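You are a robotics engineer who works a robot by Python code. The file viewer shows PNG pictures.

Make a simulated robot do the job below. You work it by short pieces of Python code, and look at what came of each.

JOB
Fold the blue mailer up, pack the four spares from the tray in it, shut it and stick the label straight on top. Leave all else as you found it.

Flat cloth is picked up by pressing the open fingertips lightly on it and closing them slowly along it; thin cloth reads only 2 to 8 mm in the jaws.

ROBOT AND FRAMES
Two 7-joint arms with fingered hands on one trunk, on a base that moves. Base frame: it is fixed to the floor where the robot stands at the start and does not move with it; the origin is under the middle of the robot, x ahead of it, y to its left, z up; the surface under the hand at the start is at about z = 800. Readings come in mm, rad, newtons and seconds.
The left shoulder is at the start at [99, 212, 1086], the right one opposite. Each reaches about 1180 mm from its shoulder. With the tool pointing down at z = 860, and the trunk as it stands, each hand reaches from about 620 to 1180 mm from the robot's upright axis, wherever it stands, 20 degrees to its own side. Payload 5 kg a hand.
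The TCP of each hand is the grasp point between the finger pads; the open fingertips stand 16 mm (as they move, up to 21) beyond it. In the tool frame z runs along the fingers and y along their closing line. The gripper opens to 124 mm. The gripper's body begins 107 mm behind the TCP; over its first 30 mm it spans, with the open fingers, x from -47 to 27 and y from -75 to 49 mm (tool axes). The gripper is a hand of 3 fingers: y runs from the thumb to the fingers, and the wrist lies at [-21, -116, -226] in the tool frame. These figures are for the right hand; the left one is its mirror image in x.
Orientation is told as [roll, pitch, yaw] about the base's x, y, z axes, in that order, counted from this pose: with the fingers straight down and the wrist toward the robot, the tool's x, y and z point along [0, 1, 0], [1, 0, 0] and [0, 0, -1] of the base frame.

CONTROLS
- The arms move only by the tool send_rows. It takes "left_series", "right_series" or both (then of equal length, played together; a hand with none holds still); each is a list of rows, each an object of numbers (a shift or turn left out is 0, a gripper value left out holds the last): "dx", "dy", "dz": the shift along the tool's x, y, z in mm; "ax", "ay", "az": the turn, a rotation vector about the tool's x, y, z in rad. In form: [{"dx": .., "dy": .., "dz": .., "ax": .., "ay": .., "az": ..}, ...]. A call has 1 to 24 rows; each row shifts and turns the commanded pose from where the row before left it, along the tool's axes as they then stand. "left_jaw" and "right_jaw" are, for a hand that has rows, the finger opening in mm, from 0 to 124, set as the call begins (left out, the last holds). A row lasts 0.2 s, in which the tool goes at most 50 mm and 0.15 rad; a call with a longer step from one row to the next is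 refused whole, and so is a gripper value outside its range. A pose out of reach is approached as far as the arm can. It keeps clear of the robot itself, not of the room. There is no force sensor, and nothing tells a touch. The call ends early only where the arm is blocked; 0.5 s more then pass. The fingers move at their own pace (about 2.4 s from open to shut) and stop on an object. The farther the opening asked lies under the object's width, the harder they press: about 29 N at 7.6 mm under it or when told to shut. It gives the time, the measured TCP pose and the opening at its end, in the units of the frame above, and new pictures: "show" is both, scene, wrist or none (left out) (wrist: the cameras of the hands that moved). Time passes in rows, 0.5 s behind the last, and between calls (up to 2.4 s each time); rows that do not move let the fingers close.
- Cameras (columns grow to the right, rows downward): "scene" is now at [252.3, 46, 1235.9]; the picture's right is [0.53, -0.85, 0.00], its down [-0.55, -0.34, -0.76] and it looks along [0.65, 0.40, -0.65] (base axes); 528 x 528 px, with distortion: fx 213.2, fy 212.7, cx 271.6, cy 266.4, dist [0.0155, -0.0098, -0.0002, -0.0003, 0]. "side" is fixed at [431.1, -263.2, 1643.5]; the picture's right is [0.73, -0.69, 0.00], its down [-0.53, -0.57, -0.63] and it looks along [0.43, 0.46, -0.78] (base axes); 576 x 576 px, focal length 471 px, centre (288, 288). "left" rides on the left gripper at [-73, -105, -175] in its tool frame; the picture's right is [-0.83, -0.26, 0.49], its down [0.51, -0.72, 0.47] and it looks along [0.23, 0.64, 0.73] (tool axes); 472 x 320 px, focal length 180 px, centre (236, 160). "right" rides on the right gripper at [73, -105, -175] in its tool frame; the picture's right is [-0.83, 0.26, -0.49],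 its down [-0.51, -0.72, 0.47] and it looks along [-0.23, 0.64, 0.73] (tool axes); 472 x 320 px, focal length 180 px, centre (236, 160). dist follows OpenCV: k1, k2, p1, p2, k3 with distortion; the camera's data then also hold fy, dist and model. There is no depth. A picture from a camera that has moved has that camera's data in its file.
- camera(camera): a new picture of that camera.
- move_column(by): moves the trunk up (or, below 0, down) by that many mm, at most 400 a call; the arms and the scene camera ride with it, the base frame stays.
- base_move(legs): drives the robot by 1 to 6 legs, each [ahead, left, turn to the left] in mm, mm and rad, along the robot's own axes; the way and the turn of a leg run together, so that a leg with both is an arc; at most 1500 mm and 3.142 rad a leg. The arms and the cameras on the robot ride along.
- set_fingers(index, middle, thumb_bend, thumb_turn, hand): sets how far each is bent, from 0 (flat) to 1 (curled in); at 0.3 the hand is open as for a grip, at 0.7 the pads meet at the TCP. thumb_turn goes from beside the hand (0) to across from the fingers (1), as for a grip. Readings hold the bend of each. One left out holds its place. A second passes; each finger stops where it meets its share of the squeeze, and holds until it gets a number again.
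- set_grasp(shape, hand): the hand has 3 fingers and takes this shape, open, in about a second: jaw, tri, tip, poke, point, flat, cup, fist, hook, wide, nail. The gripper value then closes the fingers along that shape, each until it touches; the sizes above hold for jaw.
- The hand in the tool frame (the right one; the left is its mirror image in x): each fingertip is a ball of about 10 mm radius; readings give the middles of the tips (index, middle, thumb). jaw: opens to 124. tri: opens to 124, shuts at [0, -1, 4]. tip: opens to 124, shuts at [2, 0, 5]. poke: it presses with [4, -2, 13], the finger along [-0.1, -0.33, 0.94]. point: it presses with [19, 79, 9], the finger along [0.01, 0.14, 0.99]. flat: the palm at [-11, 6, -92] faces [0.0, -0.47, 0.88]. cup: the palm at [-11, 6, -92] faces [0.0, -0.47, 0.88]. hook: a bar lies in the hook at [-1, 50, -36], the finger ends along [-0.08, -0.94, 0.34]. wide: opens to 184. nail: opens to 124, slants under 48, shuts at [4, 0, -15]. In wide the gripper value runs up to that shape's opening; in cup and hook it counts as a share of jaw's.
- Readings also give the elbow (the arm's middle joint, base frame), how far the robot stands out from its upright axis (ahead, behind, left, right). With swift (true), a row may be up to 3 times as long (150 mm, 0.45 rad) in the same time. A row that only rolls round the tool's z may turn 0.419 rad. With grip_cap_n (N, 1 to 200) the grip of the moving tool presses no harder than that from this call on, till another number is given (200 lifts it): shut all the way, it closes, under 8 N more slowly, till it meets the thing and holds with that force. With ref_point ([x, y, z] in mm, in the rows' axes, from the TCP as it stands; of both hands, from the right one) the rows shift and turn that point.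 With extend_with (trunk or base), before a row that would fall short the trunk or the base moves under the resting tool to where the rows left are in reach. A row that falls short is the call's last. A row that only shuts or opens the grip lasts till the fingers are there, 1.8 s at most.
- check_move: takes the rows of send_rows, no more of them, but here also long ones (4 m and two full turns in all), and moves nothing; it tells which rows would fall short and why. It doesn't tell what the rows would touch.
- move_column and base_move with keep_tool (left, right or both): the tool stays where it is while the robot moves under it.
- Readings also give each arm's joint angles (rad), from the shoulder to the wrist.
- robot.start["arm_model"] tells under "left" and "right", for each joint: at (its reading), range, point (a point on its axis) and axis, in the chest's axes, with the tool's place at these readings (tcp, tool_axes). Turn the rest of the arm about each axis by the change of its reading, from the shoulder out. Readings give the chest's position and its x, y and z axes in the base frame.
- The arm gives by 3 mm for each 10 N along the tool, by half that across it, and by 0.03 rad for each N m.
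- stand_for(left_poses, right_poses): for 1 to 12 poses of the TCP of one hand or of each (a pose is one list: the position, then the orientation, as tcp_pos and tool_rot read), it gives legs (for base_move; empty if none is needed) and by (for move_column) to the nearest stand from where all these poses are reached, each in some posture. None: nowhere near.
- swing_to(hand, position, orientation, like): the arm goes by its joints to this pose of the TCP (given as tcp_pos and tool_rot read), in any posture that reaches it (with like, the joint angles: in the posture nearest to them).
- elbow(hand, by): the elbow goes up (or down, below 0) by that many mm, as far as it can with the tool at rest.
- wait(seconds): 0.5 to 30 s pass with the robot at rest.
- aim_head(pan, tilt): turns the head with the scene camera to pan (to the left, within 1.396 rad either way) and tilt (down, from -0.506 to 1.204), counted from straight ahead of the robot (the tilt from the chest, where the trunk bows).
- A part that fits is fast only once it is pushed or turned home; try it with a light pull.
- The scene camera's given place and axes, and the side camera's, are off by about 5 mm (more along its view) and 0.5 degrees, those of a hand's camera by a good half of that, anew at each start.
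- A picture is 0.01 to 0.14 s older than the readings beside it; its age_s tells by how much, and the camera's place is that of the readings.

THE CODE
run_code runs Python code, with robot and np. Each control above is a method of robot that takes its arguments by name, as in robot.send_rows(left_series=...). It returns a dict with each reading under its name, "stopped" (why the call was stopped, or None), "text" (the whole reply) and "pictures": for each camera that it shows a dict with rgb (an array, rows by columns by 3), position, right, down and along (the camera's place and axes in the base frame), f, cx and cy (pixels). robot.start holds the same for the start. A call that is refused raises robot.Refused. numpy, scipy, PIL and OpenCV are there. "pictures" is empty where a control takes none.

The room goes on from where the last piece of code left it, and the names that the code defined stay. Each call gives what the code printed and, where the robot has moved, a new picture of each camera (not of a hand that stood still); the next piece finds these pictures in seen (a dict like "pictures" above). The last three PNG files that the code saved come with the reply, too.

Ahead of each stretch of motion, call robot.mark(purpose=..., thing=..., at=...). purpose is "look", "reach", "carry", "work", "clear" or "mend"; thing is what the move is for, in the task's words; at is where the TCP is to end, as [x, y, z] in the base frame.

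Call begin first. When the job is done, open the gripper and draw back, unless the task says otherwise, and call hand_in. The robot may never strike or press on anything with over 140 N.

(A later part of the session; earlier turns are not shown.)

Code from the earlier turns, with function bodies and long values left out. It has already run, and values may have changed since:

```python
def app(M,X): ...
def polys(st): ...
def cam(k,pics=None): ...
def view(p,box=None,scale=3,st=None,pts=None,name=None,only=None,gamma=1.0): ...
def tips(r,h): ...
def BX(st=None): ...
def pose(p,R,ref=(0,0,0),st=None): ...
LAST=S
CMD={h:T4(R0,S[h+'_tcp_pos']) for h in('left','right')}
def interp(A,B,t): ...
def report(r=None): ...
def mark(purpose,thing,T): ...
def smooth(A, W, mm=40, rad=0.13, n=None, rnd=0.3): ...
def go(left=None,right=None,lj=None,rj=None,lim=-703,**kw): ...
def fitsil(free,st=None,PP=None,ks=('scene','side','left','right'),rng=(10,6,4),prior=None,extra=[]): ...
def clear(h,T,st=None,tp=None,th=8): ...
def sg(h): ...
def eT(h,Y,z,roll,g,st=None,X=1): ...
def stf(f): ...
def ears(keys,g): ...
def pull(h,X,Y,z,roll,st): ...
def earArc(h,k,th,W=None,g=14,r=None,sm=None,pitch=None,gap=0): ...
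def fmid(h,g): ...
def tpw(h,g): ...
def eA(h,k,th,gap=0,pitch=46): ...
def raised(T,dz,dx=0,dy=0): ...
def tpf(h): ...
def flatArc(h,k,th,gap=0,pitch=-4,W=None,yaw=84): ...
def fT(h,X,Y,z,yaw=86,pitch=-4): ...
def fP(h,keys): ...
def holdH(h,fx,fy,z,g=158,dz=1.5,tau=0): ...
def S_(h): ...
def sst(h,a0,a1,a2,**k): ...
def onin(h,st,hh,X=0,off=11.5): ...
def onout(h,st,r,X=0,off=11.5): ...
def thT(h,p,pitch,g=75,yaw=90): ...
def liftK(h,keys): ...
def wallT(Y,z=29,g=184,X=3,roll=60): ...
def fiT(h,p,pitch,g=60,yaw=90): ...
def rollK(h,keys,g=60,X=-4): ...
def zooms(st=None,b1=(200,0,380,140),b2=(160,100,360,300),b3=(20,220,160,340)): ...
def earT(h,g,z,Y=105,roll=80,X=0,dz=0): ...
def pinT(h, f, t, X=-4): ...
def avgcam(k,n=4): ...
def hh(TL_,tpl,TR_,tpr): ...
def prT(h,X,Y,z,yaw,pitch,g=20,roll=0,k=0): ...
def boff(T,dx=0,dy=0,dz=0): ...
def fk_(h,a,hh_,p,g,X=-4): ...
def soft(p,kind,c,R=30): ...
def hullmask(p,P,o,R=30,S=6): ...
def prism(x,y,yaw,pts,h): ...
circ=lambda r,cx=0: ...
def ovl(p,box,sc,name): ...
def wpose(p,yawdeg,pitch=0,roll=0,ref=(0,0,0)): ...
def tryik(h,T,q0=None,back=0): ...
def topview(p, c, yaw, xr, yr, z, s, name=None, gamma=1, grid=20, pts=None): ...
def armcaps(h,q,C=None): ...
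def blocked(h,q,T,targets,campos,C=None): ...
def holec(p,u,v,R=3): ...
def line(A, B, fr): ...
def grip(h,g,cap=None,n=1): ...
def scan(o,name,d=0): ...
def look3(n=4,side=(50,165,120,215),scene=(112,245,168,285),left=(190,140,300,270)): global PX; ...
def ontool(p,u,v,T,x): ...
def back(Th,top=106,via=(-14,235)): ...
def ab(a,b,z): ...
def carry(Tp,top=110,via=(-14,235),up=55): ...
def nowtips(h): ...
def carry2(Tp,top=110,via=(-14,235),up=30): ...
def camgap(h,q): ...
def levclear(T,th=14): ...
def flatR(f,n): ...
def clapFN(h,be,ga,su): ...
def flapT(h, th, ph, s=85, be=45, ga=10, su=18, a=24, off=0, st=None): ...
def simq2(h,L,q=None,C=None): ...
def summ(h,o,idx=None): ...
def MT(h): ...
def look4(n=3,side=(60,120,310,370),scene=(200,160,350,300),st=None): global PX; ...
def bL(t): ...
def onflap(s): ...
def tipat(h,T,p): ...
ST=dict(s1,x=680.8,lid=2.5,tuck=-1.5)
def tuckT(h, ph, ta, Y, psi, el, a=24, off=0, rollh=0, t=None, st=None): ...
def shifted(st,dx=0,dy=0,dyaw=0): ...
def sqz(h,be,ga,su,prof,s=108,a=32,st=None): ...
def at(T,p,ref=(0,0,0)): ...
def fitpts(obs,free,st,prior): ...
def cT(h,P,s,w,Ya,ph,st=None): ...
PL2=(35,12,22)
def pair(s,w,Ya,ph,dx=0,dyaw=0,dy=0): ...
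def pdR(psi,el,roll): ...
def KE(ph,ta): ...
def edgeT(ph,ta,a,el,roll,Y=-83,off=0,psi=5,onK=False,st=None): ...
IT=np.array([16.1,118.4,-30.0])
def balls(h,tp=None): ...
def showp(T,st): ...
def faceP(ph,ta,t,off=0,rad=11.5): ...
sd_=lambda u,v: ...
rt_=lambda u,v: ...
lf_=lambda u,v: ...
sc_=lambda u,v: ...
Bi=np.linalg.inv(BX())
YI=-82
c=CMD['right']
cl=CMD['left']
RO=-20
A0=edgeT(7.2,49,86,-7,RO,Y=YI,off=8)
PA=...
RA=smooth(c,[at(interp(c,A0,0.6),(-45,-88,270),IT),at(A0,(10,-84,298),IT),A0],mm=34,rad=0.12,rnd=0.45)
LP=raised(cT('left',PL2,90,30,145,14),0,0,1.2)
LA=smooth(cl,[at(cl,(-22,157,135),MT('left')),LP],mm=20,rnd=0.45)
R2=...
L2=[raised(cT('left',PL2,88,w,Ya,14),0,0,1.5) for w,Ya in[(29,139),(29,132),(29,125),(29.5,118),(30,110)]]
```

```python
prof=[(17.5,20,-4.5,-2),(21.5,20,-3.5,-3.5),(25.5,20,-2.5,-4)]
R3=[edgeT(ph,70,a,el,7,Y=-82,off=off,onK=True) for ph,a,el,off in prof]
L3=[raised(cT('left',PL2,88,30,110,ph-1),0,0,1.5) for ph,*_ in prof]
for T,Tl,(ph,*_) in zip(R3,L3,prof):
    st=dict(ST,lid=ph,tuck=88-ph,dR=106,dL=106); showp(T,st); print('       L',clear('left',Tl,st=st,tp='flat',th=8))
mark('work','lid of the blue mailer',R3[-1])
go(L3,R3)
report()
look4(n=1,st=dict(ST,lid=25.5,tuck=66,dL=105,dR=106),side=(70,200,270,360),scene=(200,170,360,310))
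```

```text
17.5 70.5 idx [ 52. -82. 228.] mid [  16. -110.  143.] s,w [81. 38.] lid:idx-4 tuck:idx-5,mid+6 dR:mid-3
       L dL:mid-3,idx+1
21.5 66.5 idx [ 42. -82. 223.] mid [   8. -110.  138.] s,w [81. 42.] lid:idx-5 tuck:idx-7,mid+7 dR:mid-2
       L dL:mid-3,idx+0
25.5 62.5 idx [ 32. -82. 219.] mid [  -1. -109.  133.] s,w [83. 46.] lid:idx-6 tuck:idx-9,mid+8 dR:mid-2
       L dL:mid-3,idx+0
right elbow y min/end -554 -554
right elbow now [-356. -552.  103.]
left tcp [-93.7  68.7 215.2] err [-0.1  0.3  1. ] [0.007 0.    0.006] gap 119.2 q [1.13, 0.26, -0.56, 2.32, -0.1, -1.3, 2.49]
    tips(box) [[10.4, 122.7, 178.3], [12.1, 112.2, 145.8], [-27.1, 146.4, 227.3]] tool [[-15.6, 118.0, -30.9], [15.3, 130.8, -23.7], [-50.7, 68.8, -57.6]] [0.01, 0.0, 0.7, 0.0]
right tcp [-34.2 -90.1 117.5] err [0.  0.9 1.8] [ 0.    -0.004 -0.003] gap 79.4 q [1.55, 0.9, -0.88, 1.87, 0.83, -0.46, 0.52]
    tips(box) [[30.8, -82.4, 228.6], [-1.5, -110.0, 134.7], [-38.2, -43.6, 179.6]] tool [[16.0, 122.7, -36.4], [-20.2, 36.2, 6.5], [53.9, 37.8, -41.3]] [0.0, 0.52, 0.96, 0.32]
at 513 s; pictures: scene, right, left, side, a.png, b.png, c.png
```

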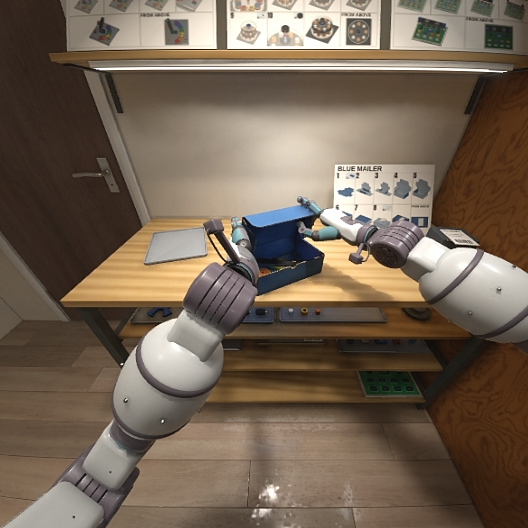

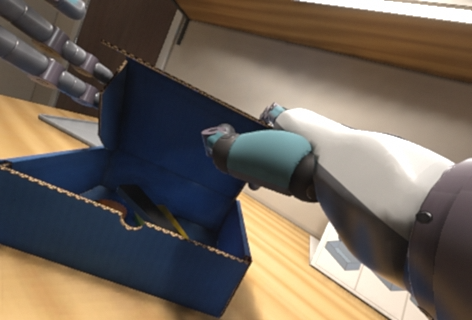

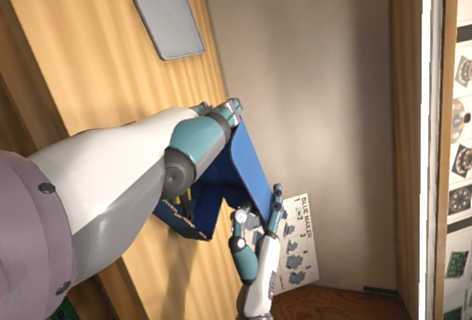

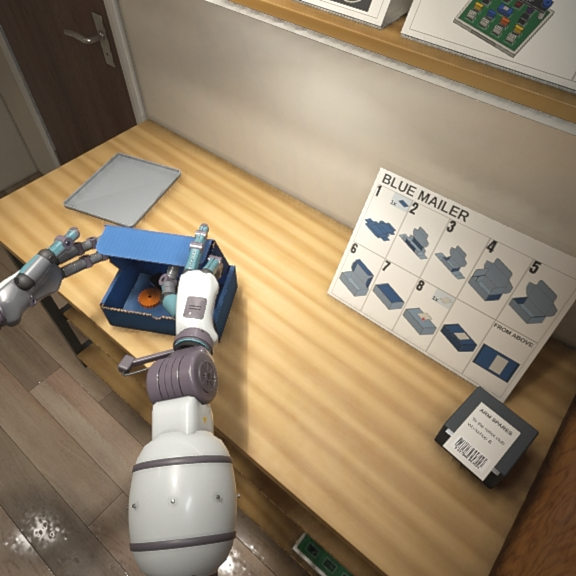

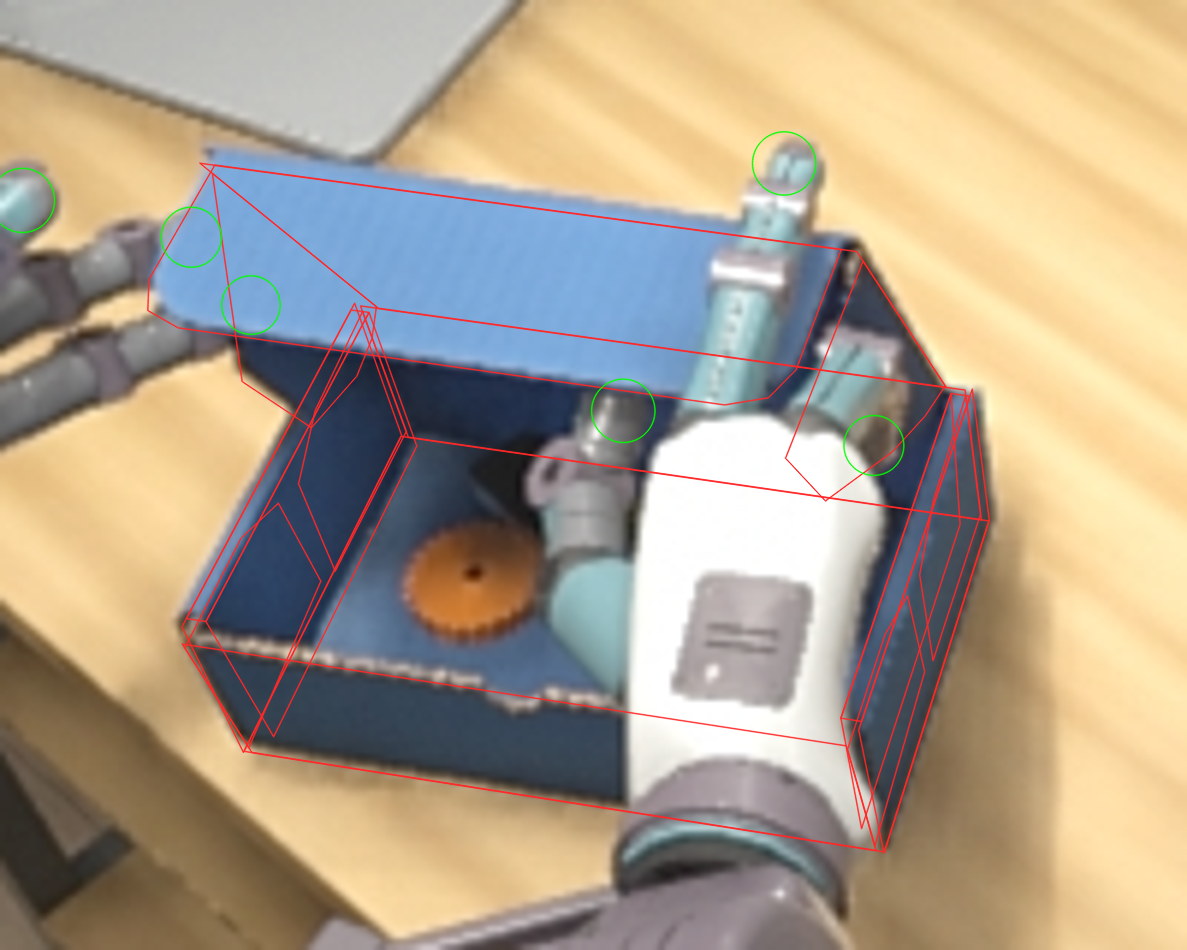

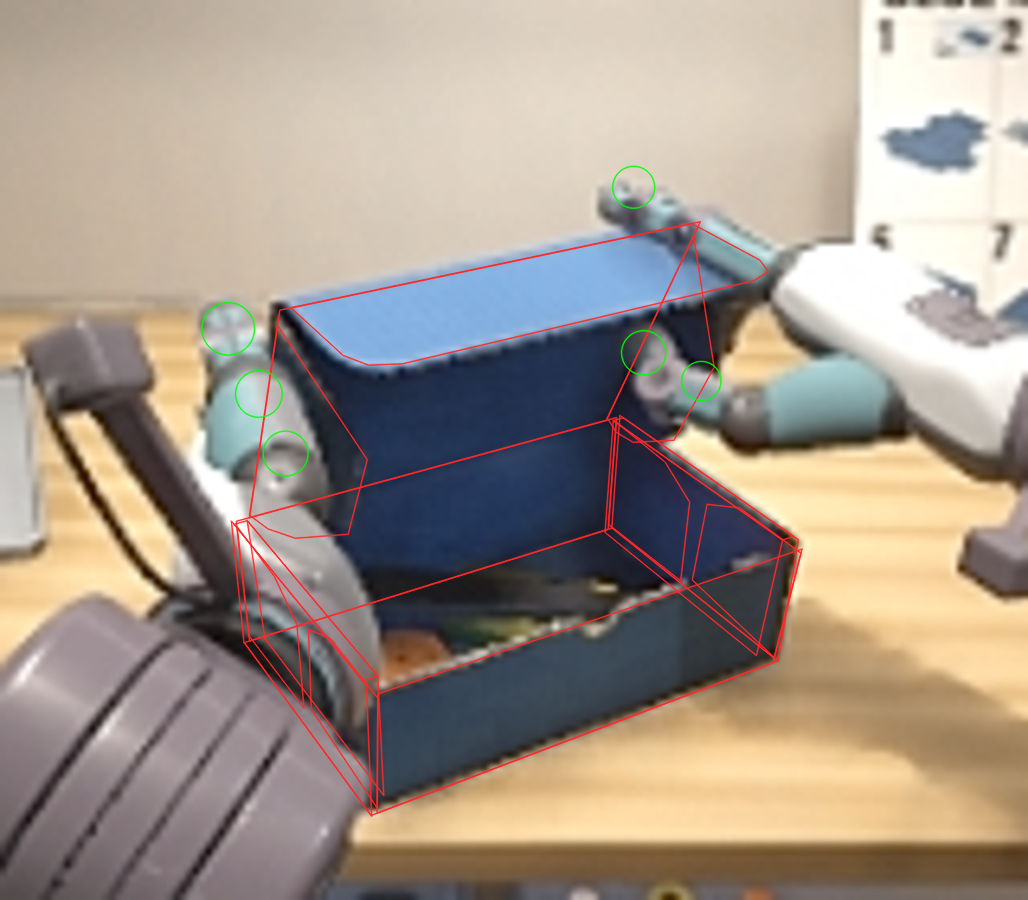

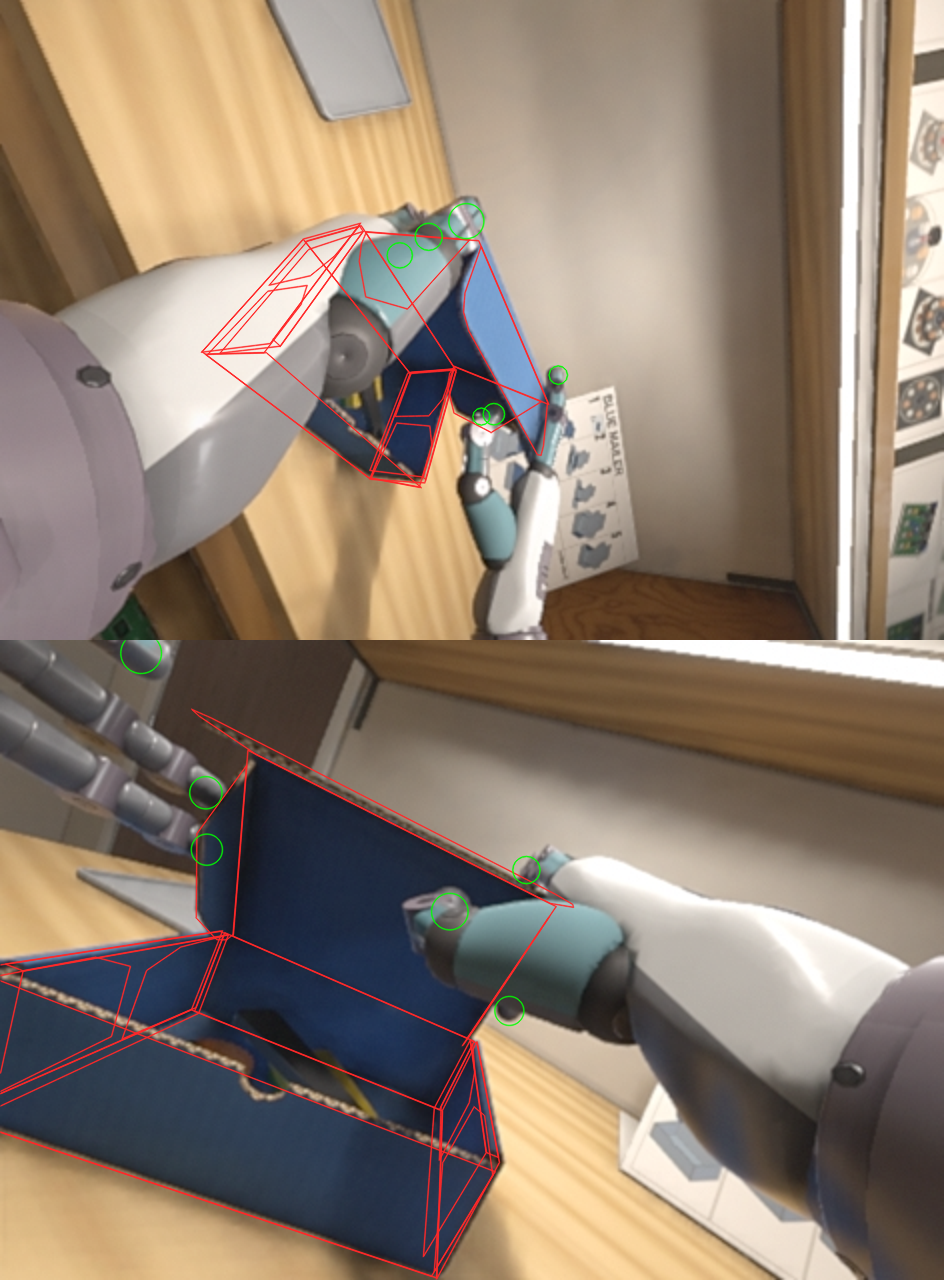

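```python
prof=[(30,21,-0.5,-4),(34.5,23,1.5,-4),(39,25,3,-3.5),(43,27,4,-3)]
R3=[edgeT(ph,70,a,el,7,Y=-82,off=off,onK=True) for ph,a,el,off in prof]
L3=[raised(cT('left',PL2,s,32,Ya,ph-1),0,0,1.5) for (ph,*_),s,Ya in zip(prof,(88,89,91,93),(110.5,111,112,113))]
for T,Tl,(ph,*_) in zip(R3,L3,prof):
    st=dict(ST,lid=ph,tuck=max(49,94-ph),dR=104,dL=104); showp(T,st); print('       L',clear('left',Tl,st=st,tp='flat',th=10))
mark('work','lid of the blue mailer',R3[-1])
go(L3,R3)
report()
look4(n=1,st=dict(ST,lid=43,tuck=53,dL=103,dR=102),side=(70,200,270,360),scene=(200,170,360,310))
```

```text
30 64 idx [ 23. -82. 214.] mid [  -7. -109.  127.] s,w [85. 48.] lid:idx-6 tuck:idx-6,mid+6 dR:mid-3
       L lid:idx+8 dL:mid-3,idx+0
34.5 59.5 idx [ 14. -82. 209.] mid [ -12. -109.  120.] s,w [86. 49.] lid:idx-6 tuck:idx-7,mid+6,palm+11 dR:mid-3
       L lid:idx+6 dL:mid-3,idx-1
39 55 idx [  7. -82. 203.] mid [ -18. -109.  114.] s,w [87. 51.] lid:idx-6 tuck:idx-8,mid+6,palm+9 dR:mid-3
       L lid:idx+4 dL:mid-2,idx+0
43 51 idx [  1. -82. 197.] mid [ -22. -109.  107.] s,w [89. 52.] lid:idx-5 tuck:idx-9,mid+6,palm+8 dR:mid-3
       L lid:idx+3 dL:mid-1,idx+0
right elbow y min/end -556 -556
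right elbow now [-393. -558.   64.]
left tcp [-115.7   69.2  196.7] err [ 0.1 -2.2  2.4] [0.004 0.001 0.004] gap 119.2 q [1.08, 0.26, -0.59, 2.35, -0.15, -1.29, 2.51]
    tips(box) [[-11.5, 122.9, 159.6], [-9.8, 112.2, 127.2], [-49.0, 146.8, 208.6]] tool [[-15.6, 118.0, -30.9], [15.3, 130.8, -23.7], [-50.7, 68.8, -57.6]] [0.01, 0.0, 0.7, 0.0]
right tcp [-53.7 -91.5  89.6] err [ 0.1 -1.5  2.8] [-0.006 -0.009  0.003] gap 80.5 q [1.36, 0.91, -0.78, 1.9, 0.68, -0.3, 0.56]
    tips(box) [[-1.0, -91.0, 202.1], [-22.9, -110.2, 110.1], [-65.2, -45.2, 151.0]] tool [[8.2, 119.5, -33.0], [-19.2, 36.1, 7.0], [53.9, 37.8, -41.3]] [0.0, 0.52, 0.96, 0.32]
at 514 s; pictures: scene, right, left, side, a.png, b.png, c.png
```

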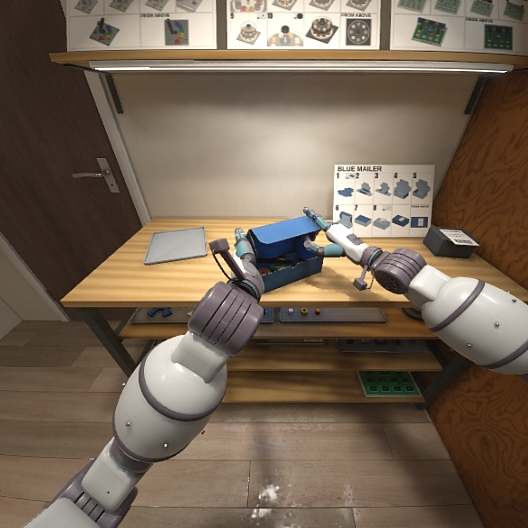

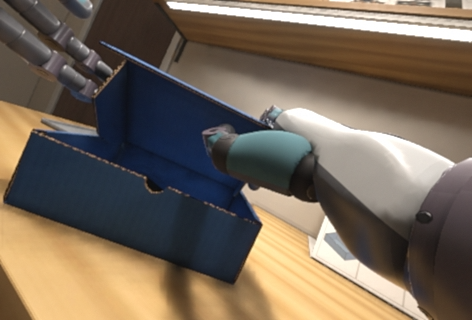

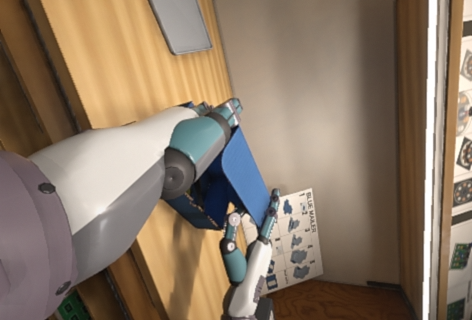

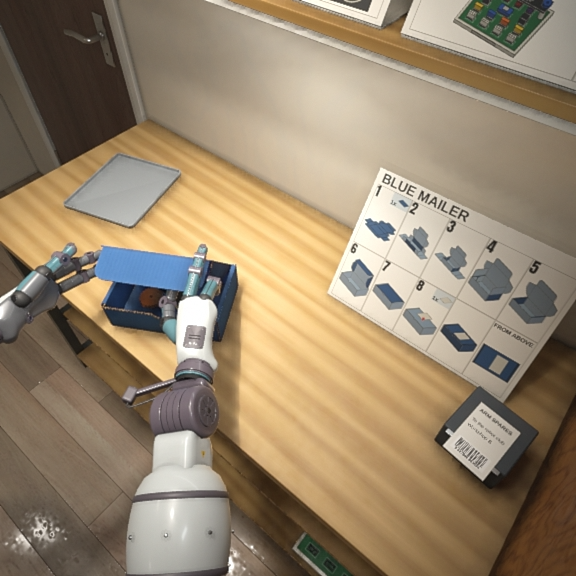

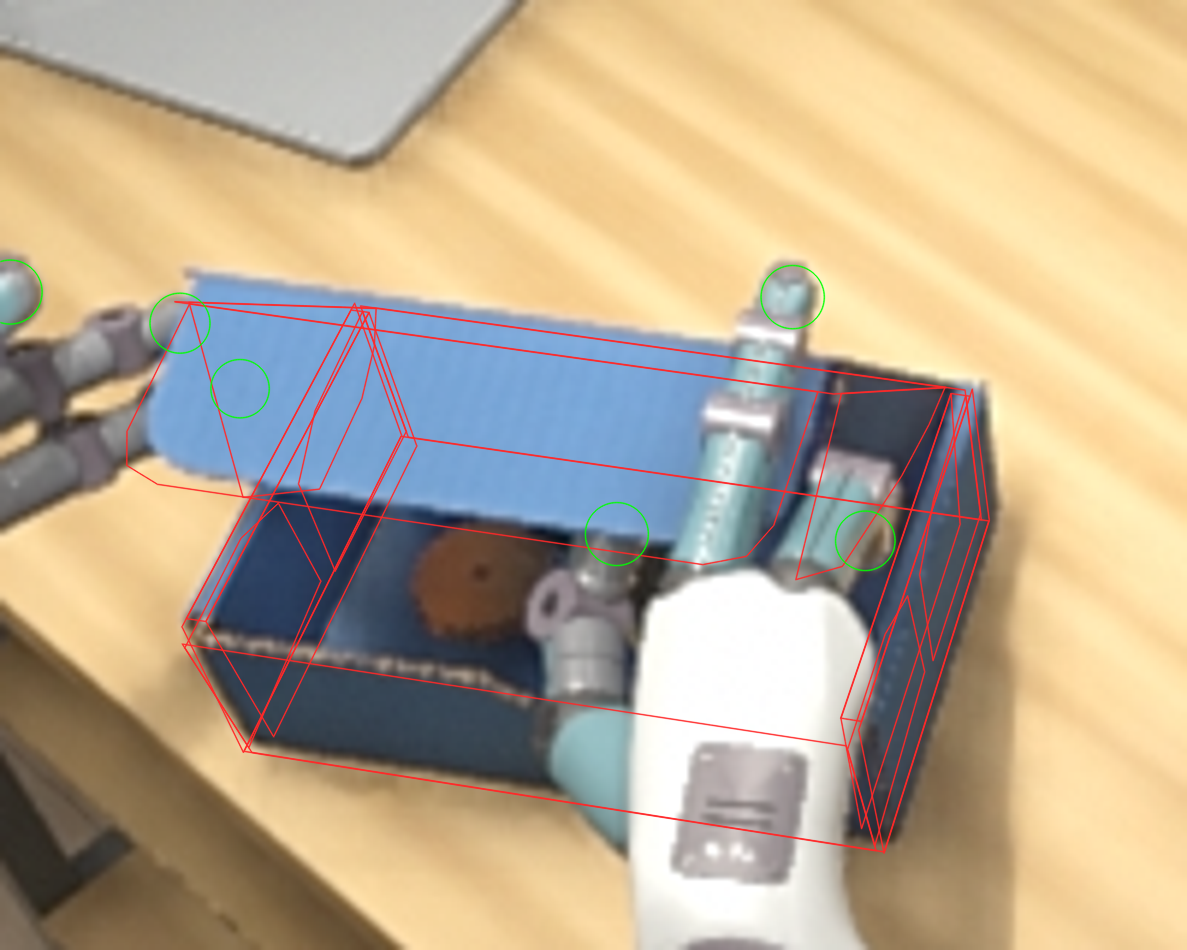

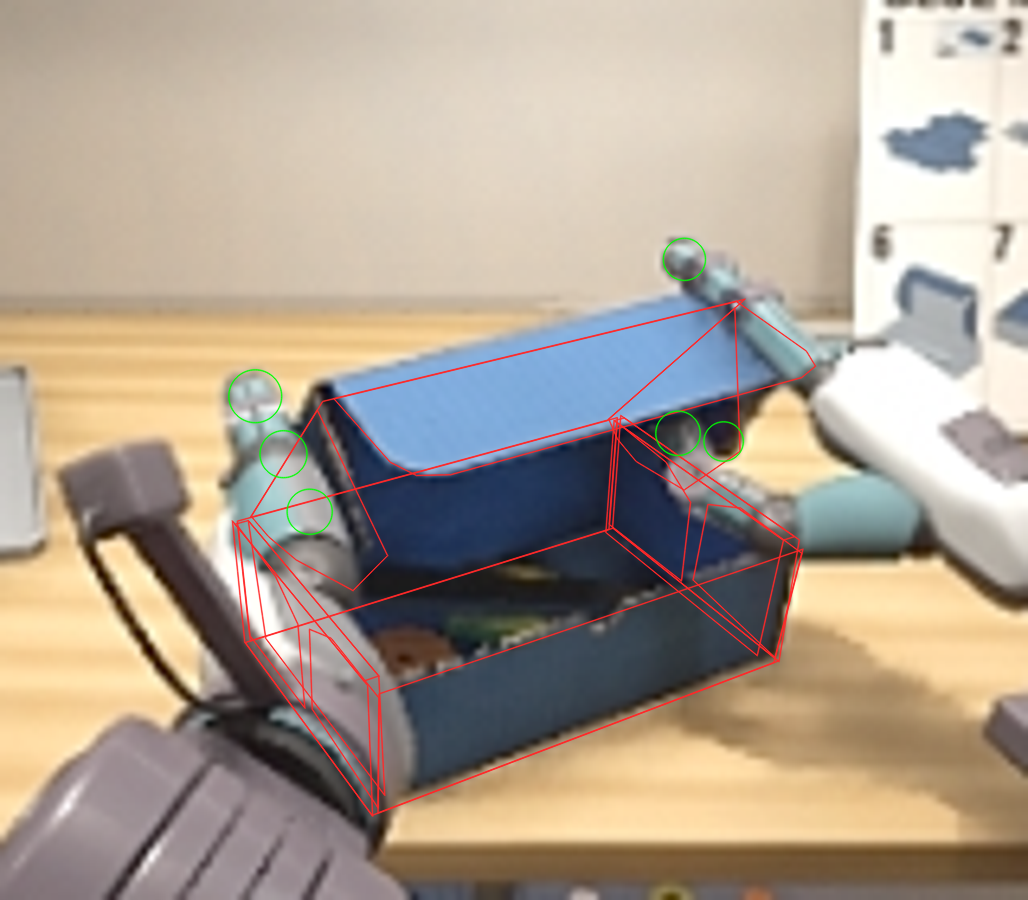

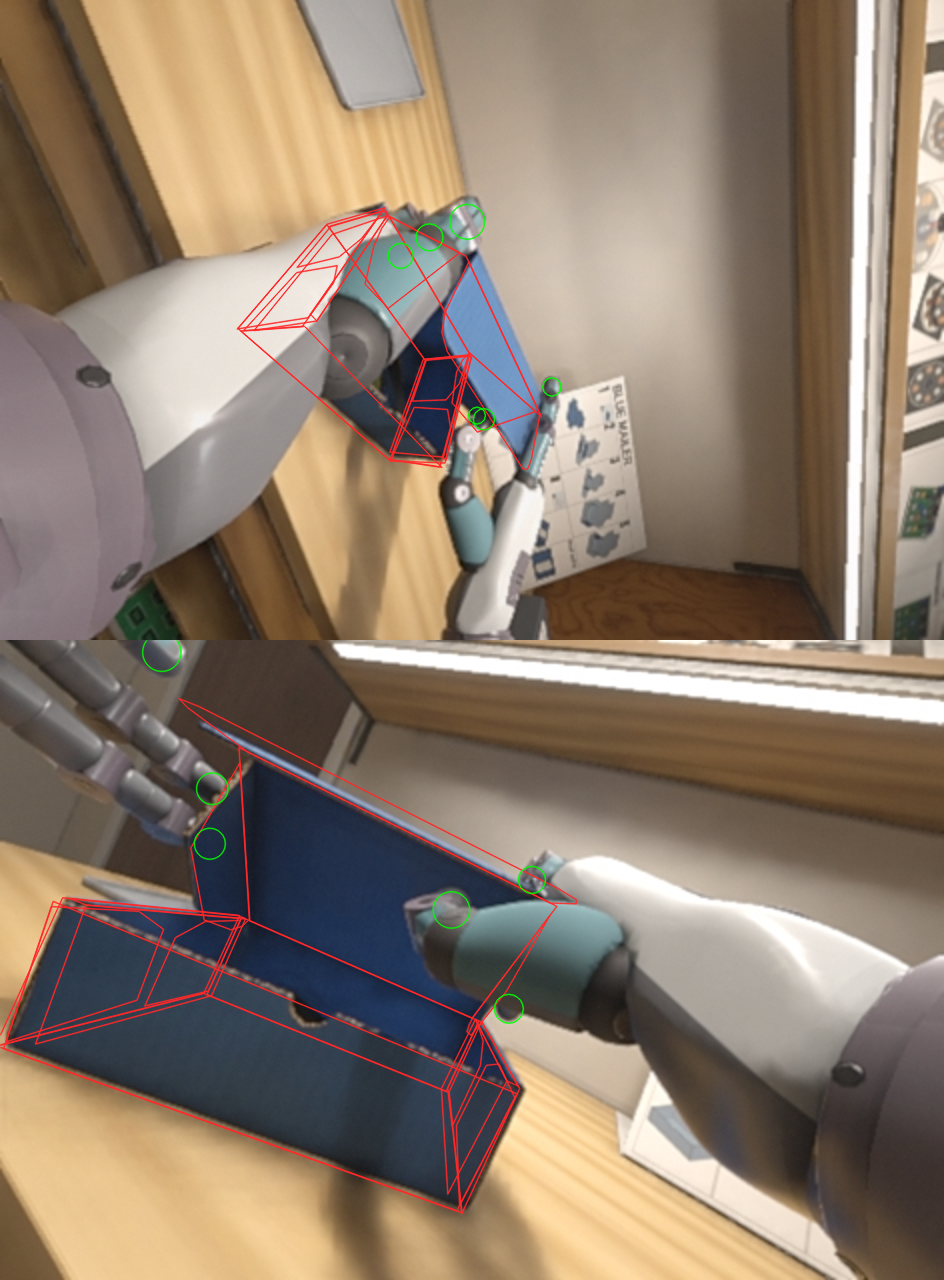

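```python
sd_=lambda u,v:(70+u/5.9375,200+v/5.9375); rt_=lambda u,v:(u/2,(v-640)/2); lf_=lambda u,v:(u/2,v/2); sc_=lambda u,v:(200+u/6.43,170+v/6.43)
obs=[('side','lid',2,sd_(836,360)),('side','lid',1,sd_(186,270)),('side','tuck',3,sd_(182,468)),('side','F',0,sd_(255,745)),('side','F',1,sd_(188,630)),('side','F',3,sd_(892,843)),('side','B',2,sd_(982,388)),('side','B',3,sd_(996,512)),
('right','F',0,rt_(8,1040)),('right','F',1,rt_(63,901)),('right','F',2,rt_(524,1088)),('right','F',3,rt_(463,1210)),('right','tuck',2,rt_(200,724)),
('scene','lid',1,sc_(320,384)),('scene','F',3,sc_(781,655)),('scene','tuck',3,sc_(425,472))]
s2=fitpts(obs,['x','y','yaw','F','lid','tuck'],dict(ST,lid=40,tuck=60,dL=102,dR=102),{'x':10,'y':10,'yaw':.05,'lid':8,'tuck':8,'F':3})
ST.update(s2); Bi=np.linalg.inv(BX())
print('right idx',np.round(app(Bi,tips(LAST,'right'))).tolist())
cl=CMD['left']
for be,ga,su in[(90,15,10),(90,30,10),(90,45,10),(100,30,10),(80,30,10),(100,45,0),(90,30,-15)]:
    f,n,n0=clapFN('left',be,ga,su); Tb=pose((92,15,52),flatR(f,n),MT('left'))
    LL=smooth(cl,[at(cl,(0,160,135),MT('left')),at(interp(cl,Tb,0.6),(110,150,90),MT('left')),raised(Tb,0,18,40),Tb])
    print(be,ga,su,summ('left',simq2('left',LL)),'endm',round(simq2('left',LL)[-1][2],2),clear('left',Tb,st=dict(ST,lid=35,dL=88),tp='flat',th=15))
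```

```text
{'x': 687.4, 'y': 360.0, 'yaw': 0.638, 'F': 85.9, 'lid': 39.1, 'tuck': 66.6}
[[1.6, -0.2], [0.0, -0.3], [0.3, -0.1], [0.6, 0.9], [0.5, 1.5], [-1.5, 0.7], [-1.8, -0.2], [-1.5, 0.8], [1.7, 4.5], [0.4, 1.2], [-2.5, 2.2], [-1.6, -0.2], [-1.7, -0.2], [-0.5, -1.1], [-1.0, 0.7], [2.6, -0.1]]
right idx [[-3.0, -89.0, 202.0], [-25.0, -108.0, 110.0], [-67.0, -43.0, 151.0]]
90 15 10 e0.000 m0.12 elbY370 elbZ-122..92 cam110 [1.48, 0.75, -0.84, 1.65, 1.96, -0.7, 0.88] endm 0.86 B:mid-7,idx+2,palm+10 lid:mid-7,idx+2,palm+14 eBL:mid-1,palm+11 dL:mid-5,idx+13,palm+14 oL:mid-3,palm+7 sL:mid-3,palm+7 iL:mid-3,palm+13
90 30 10 e0.000 m0.12 elbY367 elbZ-122..64 cam110 [1.55, 0.66, -0.74, 1.65, 1.62, -1.02, 1.23] endm 0.86 B:mid+2,idx+2 lid:mid+3,idx+2,palm+10 dL:mid+8,palm+10
90 45 10 e0.000 m0.12 elbY366 elbZ-122..83 cam110 [1.65, 0.54, -0.72, 1.59, 1.44, -1.34, 1.39] endm 0.67 B:mid+2,idx+0 lid:mid+3,idx+0
100 30 10 e0.000 m0.12 elbY369 elbZ-121..76 cam110 [1.6, 0.63, -0.75, 1.51, 1.81, -1.16, 0.98] endm 0.85 B:mid+2,idx+1 lid:mid+10,idx+1
80 30 10 e0.000 m0.12 elbY372 elbZ-121..50 cam110 [1.5, 0.65, -0.73, 1.76, 1.35, -0.94, 1.52] endm 0.75 B:mid-6,idx+2 lid:mid-6,idx+2,th+5,palm-4 dL:mid-6,th+5,palm-4
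100 45 0 e0.000 m0.11 elbY372 elbZ-120..111 cam110 [1.72, 0.57, -0.8, 1.47, 1.63, -1.39, 0.98] endm 0.62 B:mid+2,idx-6 lid:mid+8,idx-6
90 30 -15 e0.000 m0.12 elbY368 elbZ-122..104 cam110 [1.63, 0.74, -0.92, 1.64, 1.7, -0.94, 0.78] endm 0.87 B:mid+2,idx-6 lid:mid+2,idx-9,th+0,palm+8 dL:mid+7,th+1,palm+8 sL:mid+12 iL:mid+12
at 514 s; pictures: none, as the robot has not moved
```

```python
prof=[(46,24,4,5,-81,-3),(50,21,4,-3,-82,-2.5),(54,19,4.5,-12,-84,-2),(59,18,5.5,-18,-86,-2),(65,18,7,-19,-86,-2),(70,18,8,-19,-86,-2),(74,18,8,-19,-86,-2)]
R4=[edgeT(ph,70,a,el,ro,Y=Y,off=off,onK=True) for ph,a,el,ro,Y,off in prof]
print('now',np.round(app(Bi,app(CMD['right'],IT))))
for T,(ph,*_) in zip(R4,prof): showp(T,dict(ST,lid=ph-2,tuck=max(49,102-ph),dR=100 if ph<47 else 89))
PB=(95,30,18); f,n,n0=clapFN('left',*PB); RB_=flatR(f,n)
Tb=pose((97,18,52),RB_,MT('left'))
L4=[raised(cT('left',PL2,96,32,114,44),0,0,1.5)]
L4+=smooth(L4[0],[at(L4[0],(-14,150,120),MT('left')),at(interp(L4[0],Tb,0.35),(60,175,105),MT('left')),at(interp(L4[0],Tb,0.75),(122,135,80),MT('left')),at(Tb,(112,55,58),MT('left')),Tb],mm=34,rad=0.12,rnd=0.45)
for T in L4: print(np.round(app(Bi,app(T,MT('left')))),clear('left',T,st=dict(ST,lid=44,tuck=55,dL=89),tp='flat',th=14))
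print(len(L4),summ('left',simq2('left',L4)),summ('right',simq2('right',R4)))
```

```text
now [ -1. -80. 197.]
44 56 idx [ -8. -81. 191.] mid [ -31. -111.  103.] s,w [93. 60.] lid:idx-8 tuck:idx-8,mid+6 dR:mid-3
48 52 idx [-18. -82. 184.] mid [ -40. -123.  100.] s,w [102.  61.] lid:idx-8 tuck:idx-8,mid+7 dR:mid-3 oR:mid+11 sR:mid+11
52 49 idx [-27. -84. 176.] mid [ -47. -138.   99.] s,w [111.  59.] lid:idx-7 tuck:idx-7,mid+9 dR:mid+8
57 49 idx [-35. -86. 165.] mid [ -54. -147.   94.] s,w [119.  58.] lid:idx-8 tuck:idx-8,mid+11
63 49 idx [-43. -86. 152.] mid [ -60. -148.   81.] s,w [123.  59.] lid:idx-8 tuck:idx-8,mid+11
68 49 idx [-48. -86. 140.] mid [ -64. -148.   68.] s,w [127.  61.] lid:idx-8 tuck:idx-8 oR:mid+10 sR:mid+10
72 49 idx [-51. -86. 130.] mid [ -67. -148.   58.] s,w [131.  63.] F:mid+9 lid:idx-8 tuck:idx-8 eFR:mid+10 oR:mid+6 sR:mid+6
[-13. 116. 124.] lid:idx+5 dL:mid-8,idx-1
[-10. 144. 120.] 
[ 11. 158. 116.] 
[ 33. 165. 111.] 
[ 52. 168. 107.] 
[ 70. 166. 101.] 
[ 87. 158.  95.] 
[102. 148.  89.] 
[113. 134.  82.] 
[119. 113.  75.] 
[116.  83.  66.] 
[108.  48.  57.] 
[97. 18. 52.] B:mid+7,idx+10 lid:mid+11,idx+10
13 e0.000 m0.12 elbY332 elbZ-128..65 cam110 [1.56, 0.63, -0.7, 1.57, 1.71, -1.1, 1.23] e0.000 m0.59 elbY-576 elbZ34..77 cam110 [1.15, 0.94, -0.66, 1.91, 0.34, -0.16, 0.37]
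at 514 s; pictures: none, as the robot has not moved
```

```python
prof=[(46,22,4,6,-81,-3),(50,19,4,-2,-82,-2.5),(54,17,4.5,-11,-84,-2),(59,17,5.5,-18,-86,-2),(65,17,7,-20,-86,-2),(70,17,8,-20,-86,-2),(74,17,8,-20,-86,-2)]
R4=[edgeT(ph,70,a,el,ro,Y=Y,off=off,onK=True) for ph,a,el,ro,Y,off in prof]
Tb=pose((100,18,52),RB_,MT('left')); L4[-1]=Tb
mark('work','lid of the blue mailer',R4[-1])
go(L4,R4)
report()
look4(n=1,st=dict(ST,lid=72,tuck=49,dL=89,dR=89),side=(70,200,270,380),scene=(200,170,360,310))
```

```text
right elbow y min/end -577 -567
Traceback (most recent call last):
  File "code281", line 5, in <module>
    go(L4,R4)
    ~~^^^^^^^
  File "code49", line 20, in go
    r=play(left,right,lj,rj,**kw)
  File "code10", line 45, in play
    r=upd(robot.send_rows(**a))
          ~~~~~~~~~~~~~~~^^^^^
Refused: row 3 steps farther than a row can; nothing moved
at 514 s; pictures: scene, side
```

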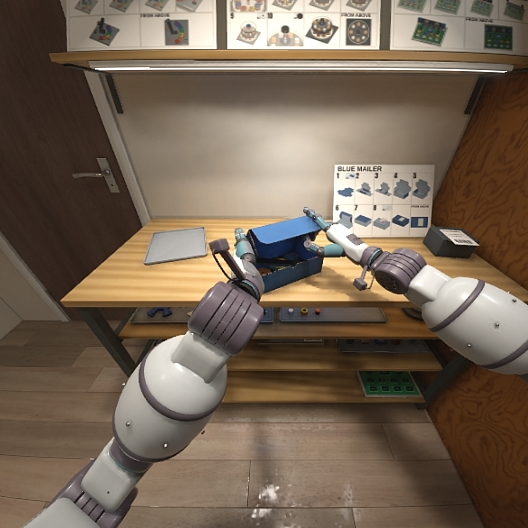

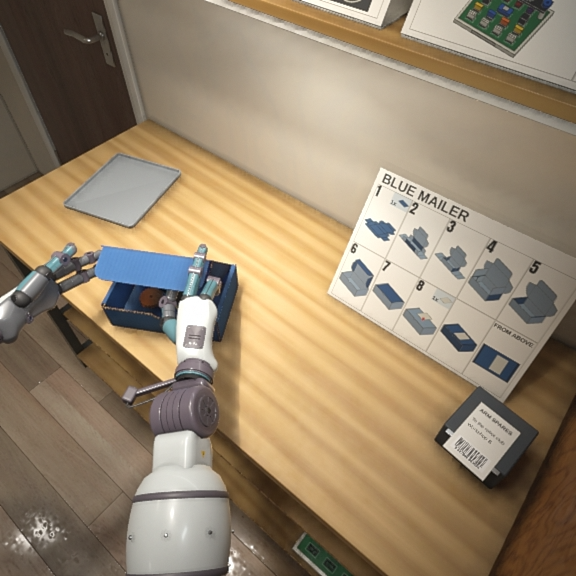

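```python
prof=[(46,22,4,6,-81,-3),(49,20,4,0,-82,-2.5),(52,18,4.5,-7,-83,-2),(55.5,17,5,-14,-85,-2),(60,17,6,-19,-86,-2),(65,17,7,-20,-86,-2),(70,17,8,-20,-86,-2),(74,17,8,-20,-86,-2)]
R4=[edgeT(ph,70,a,el,ro,Y=Y,off=off,onK=True) for ph,a,el,ro,Y,off in prof]
L4=[L4[0],interp(L4[0],L4[1],0.4)]+L4[1:]
mark('work','lid of the blue mailer',R4[-1])
go(L4,R4)
report()
look4(n=1,st=dict(ST,lid=72,tuck=49,dL=89,dR=89),side=(70,200,270,380),scene=(200,170,360,310))
```

```text
right elbow y min/end -576 -567
right elbow now [-453. -566.   35.]
left tcp [  3.9  70.1 130.5] err [-0.1  2.  -0.6] [ 0.004 -0.008 -0.002] gap 119.2 q [1.54, 0.61, -0.66, 1.57, 1.68, -1.13, 1.22]
    tips(box) [[105.7, 17.7, 85.3], [103.2, 20.5, 51.0], [102.5, 43.9, 145.1]] tool [[-15.5, 117.7, -32.3], [14.9, 133.1, -26.4], [-50.7, 68.8, -57.6]] [0.01, 0.0, 0.7, 0.0]
right tcp [ -93.7 -141.5   30. ] err [ 2.7 -0.4  0.8] [ 0.005 -0.008  0.001] gap 74.9 q [1.14, 0.93, -0.65, 1.91, 0.33, -0.16, 0.36]
    tips(box) [[-51.2, -84.9, 131.6], [-66.5, -150.3, 60.1], [-107.3, -72.8, 63.7]] tool [[17.9, 118.5, -31.1], [-19.2, 36.1, 7.0], [53.9, 37.8, -41.3]] [0.0, 0.52, 0.97, 0.32]
at 520 s; pictures: scene, right, left, side, a.png, b.png, c.png
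```

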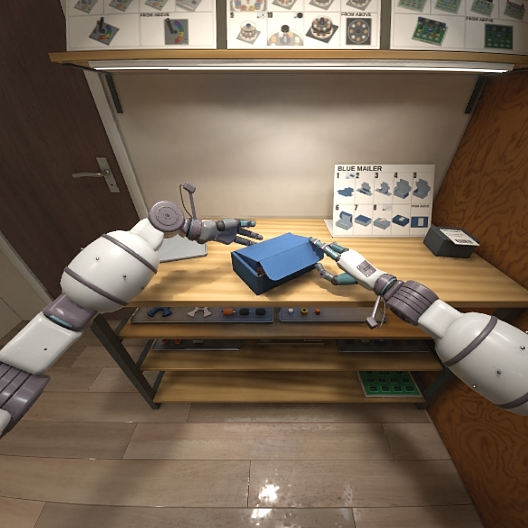

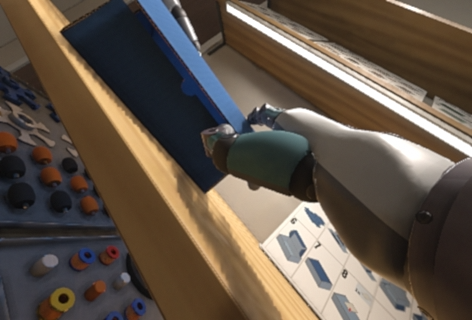

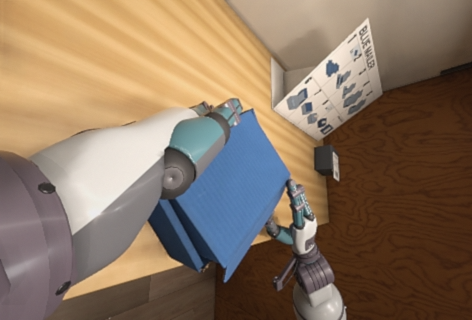

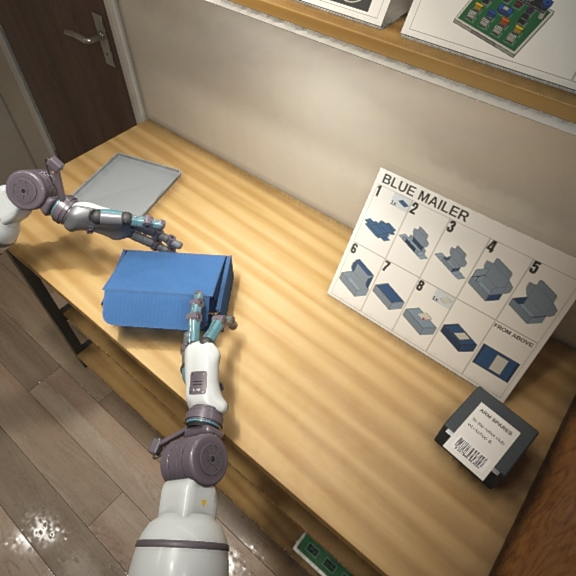

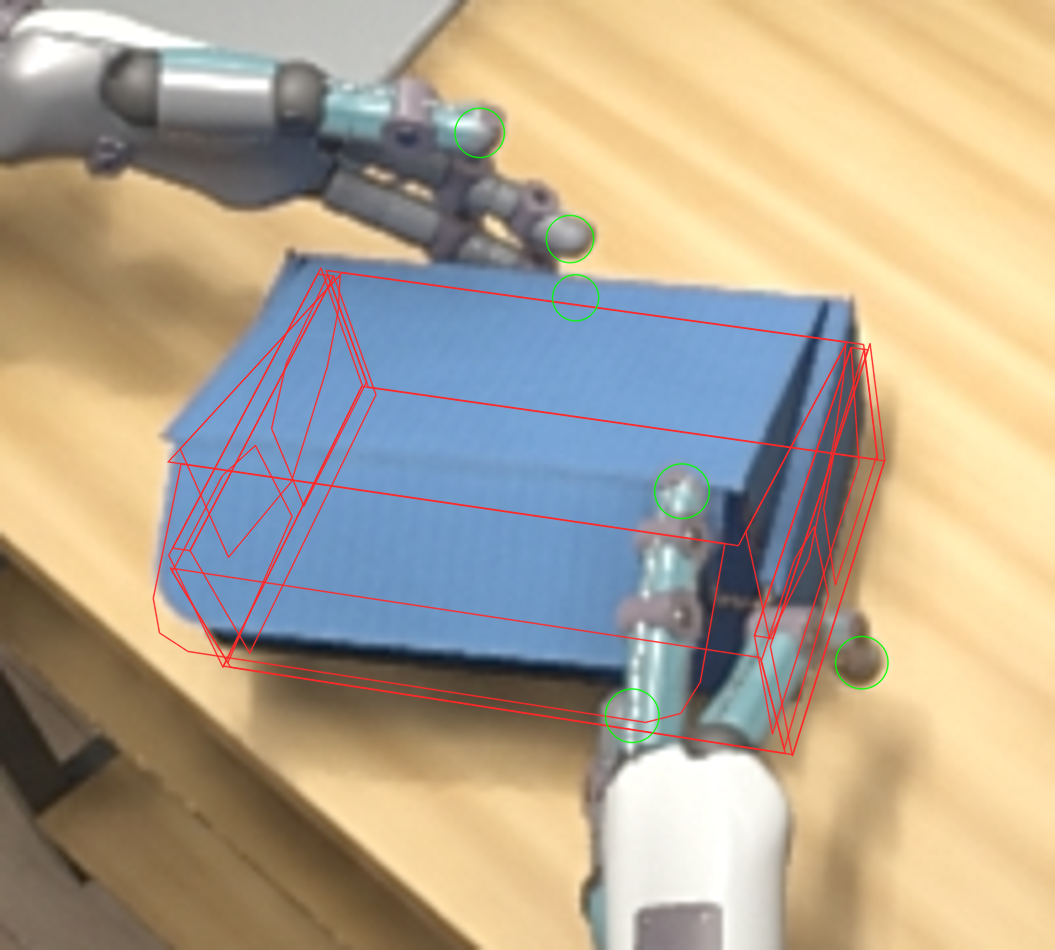

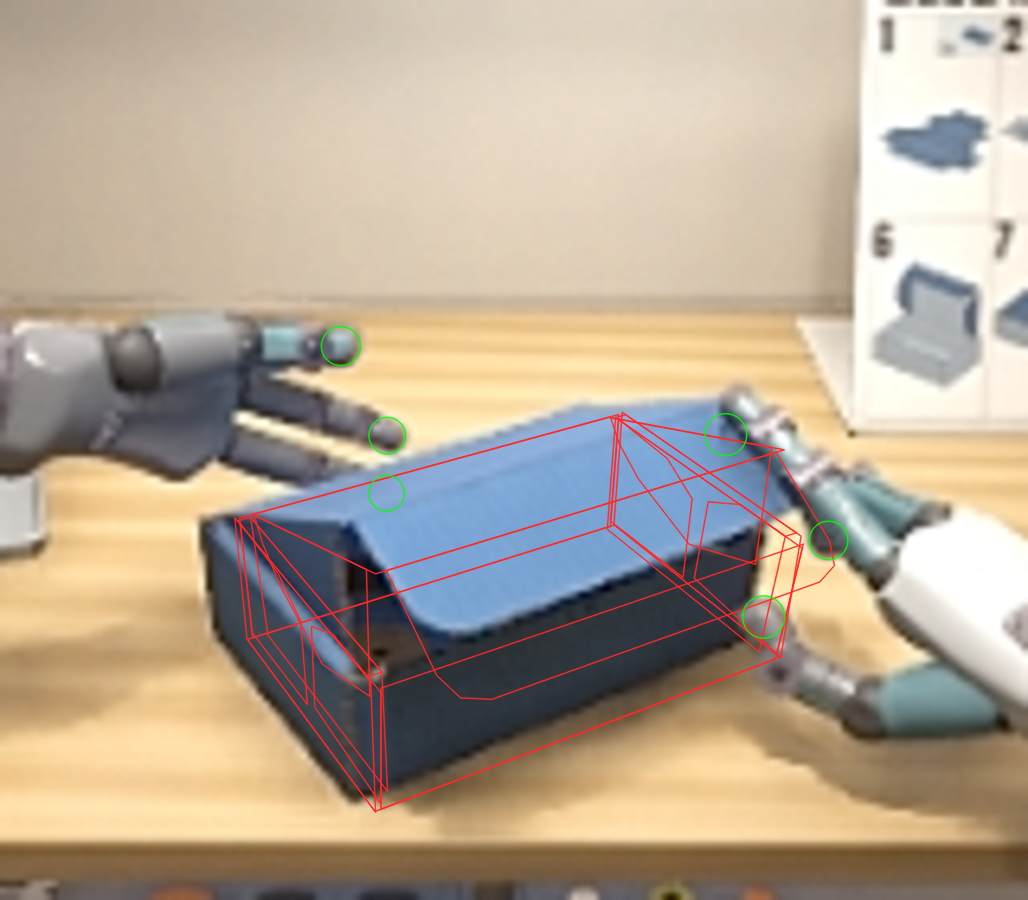

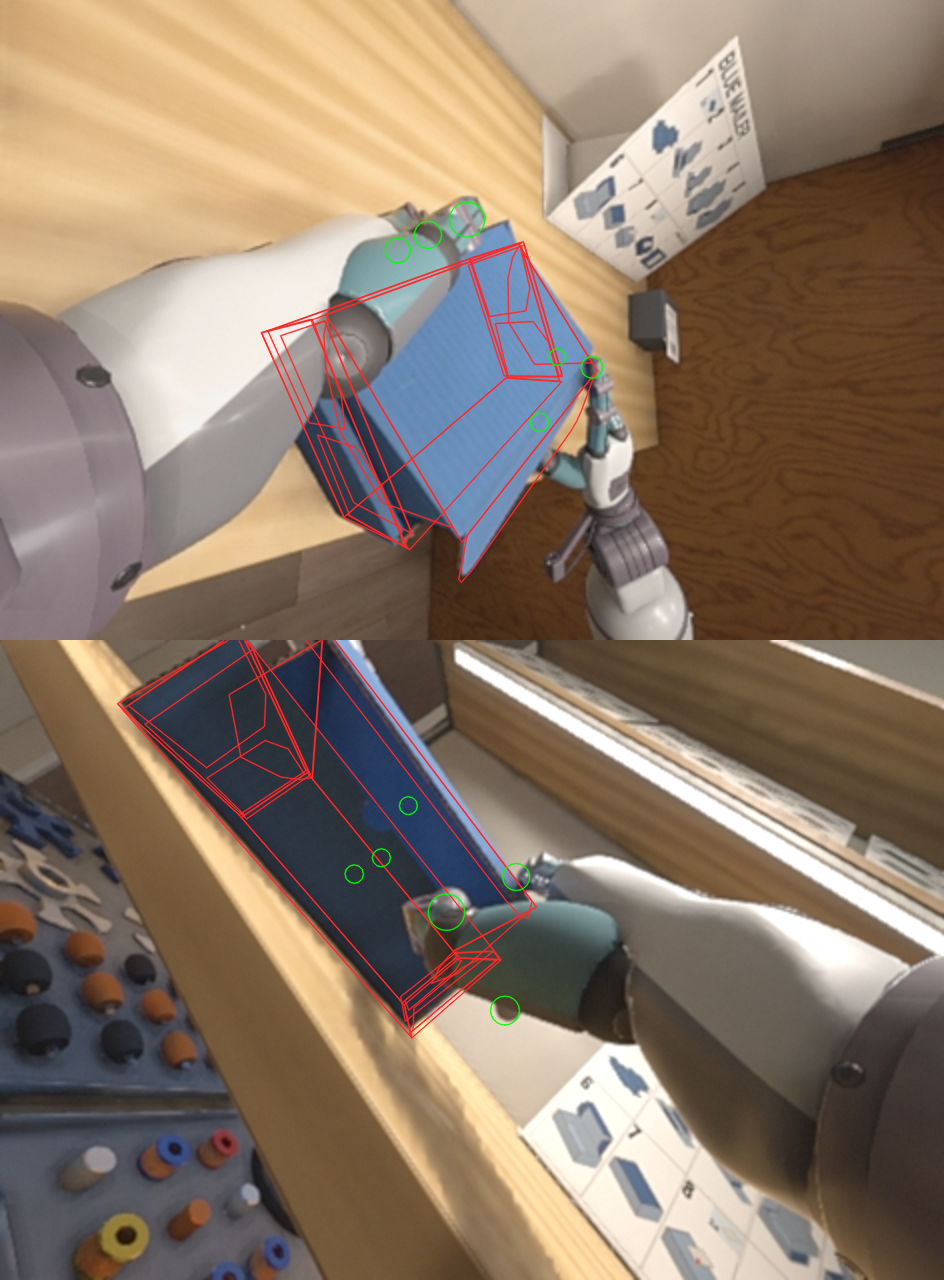

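```python
PX={k:avgcam(k,1) for k in ('scene','side','left','right')}
st=shifted(ST,14,11,0.06); st.update(lid=70,tuck=46,dL=89,dR=89)
s2=fitsil(['x','y','yaw','lid','tuck'],st=st,prior={'x':6,'y':6,'yaw':.04,'lid':4,'tuck':5},rng=(6,4,3))
view(cam('side',PX),(80,220,260,360),6.5,name='a.png',st=s2,gamma=0.7,only=['lid','tuck','F','B','oL','oR'])
view(cam('scene',PX),(215,215,345,305),8,name='b.png',st=s2,gamma=0.7,only=['lid','tuck','F','B','oL','oR'])
view(cam('left',PX),(130,90,330,300),4.5,name='c.png',st=s2,gamma=0.7,only=['lid','tuck','F','B','oL','oR'])
B2=np.linalg.inv(BX(s2))
for h in('left','right'): print(h,np.round(app(B2,tips(LAST,h)),1).tolist())
print(np.round(app(B2,polys(s2)['tuck'])).tolist())
```

```text
x=694.3(0) y=376.0(0) yaw=0.736(0.005) lid=65.8(0) tuck=47.3(1) | n 476 med 0.49
left [[91.0, -0.1, 85.3], [88.8, 3.0, 51.0], [90.4, 26.4, 145.1]]
right [[-75.2, -86.8, 131.6], [-96.8, -150.3, 60.1], [-129.8, -69.2, 63.7]]
[[-60.0, 104.0, 139.0], [-107.0, 104.0, 119.0], [-118.0, 99.0, 114.0], [-123.0, 87.0, 112.0], [-123.0, -87.0, 112.0], [-118.0, -99.0, 114.0], [-107.0, -104.0, 119.0], [-60.0, -104.0, 139.0]]
at 520 s; pictures: a.png, b.png, c.png
```

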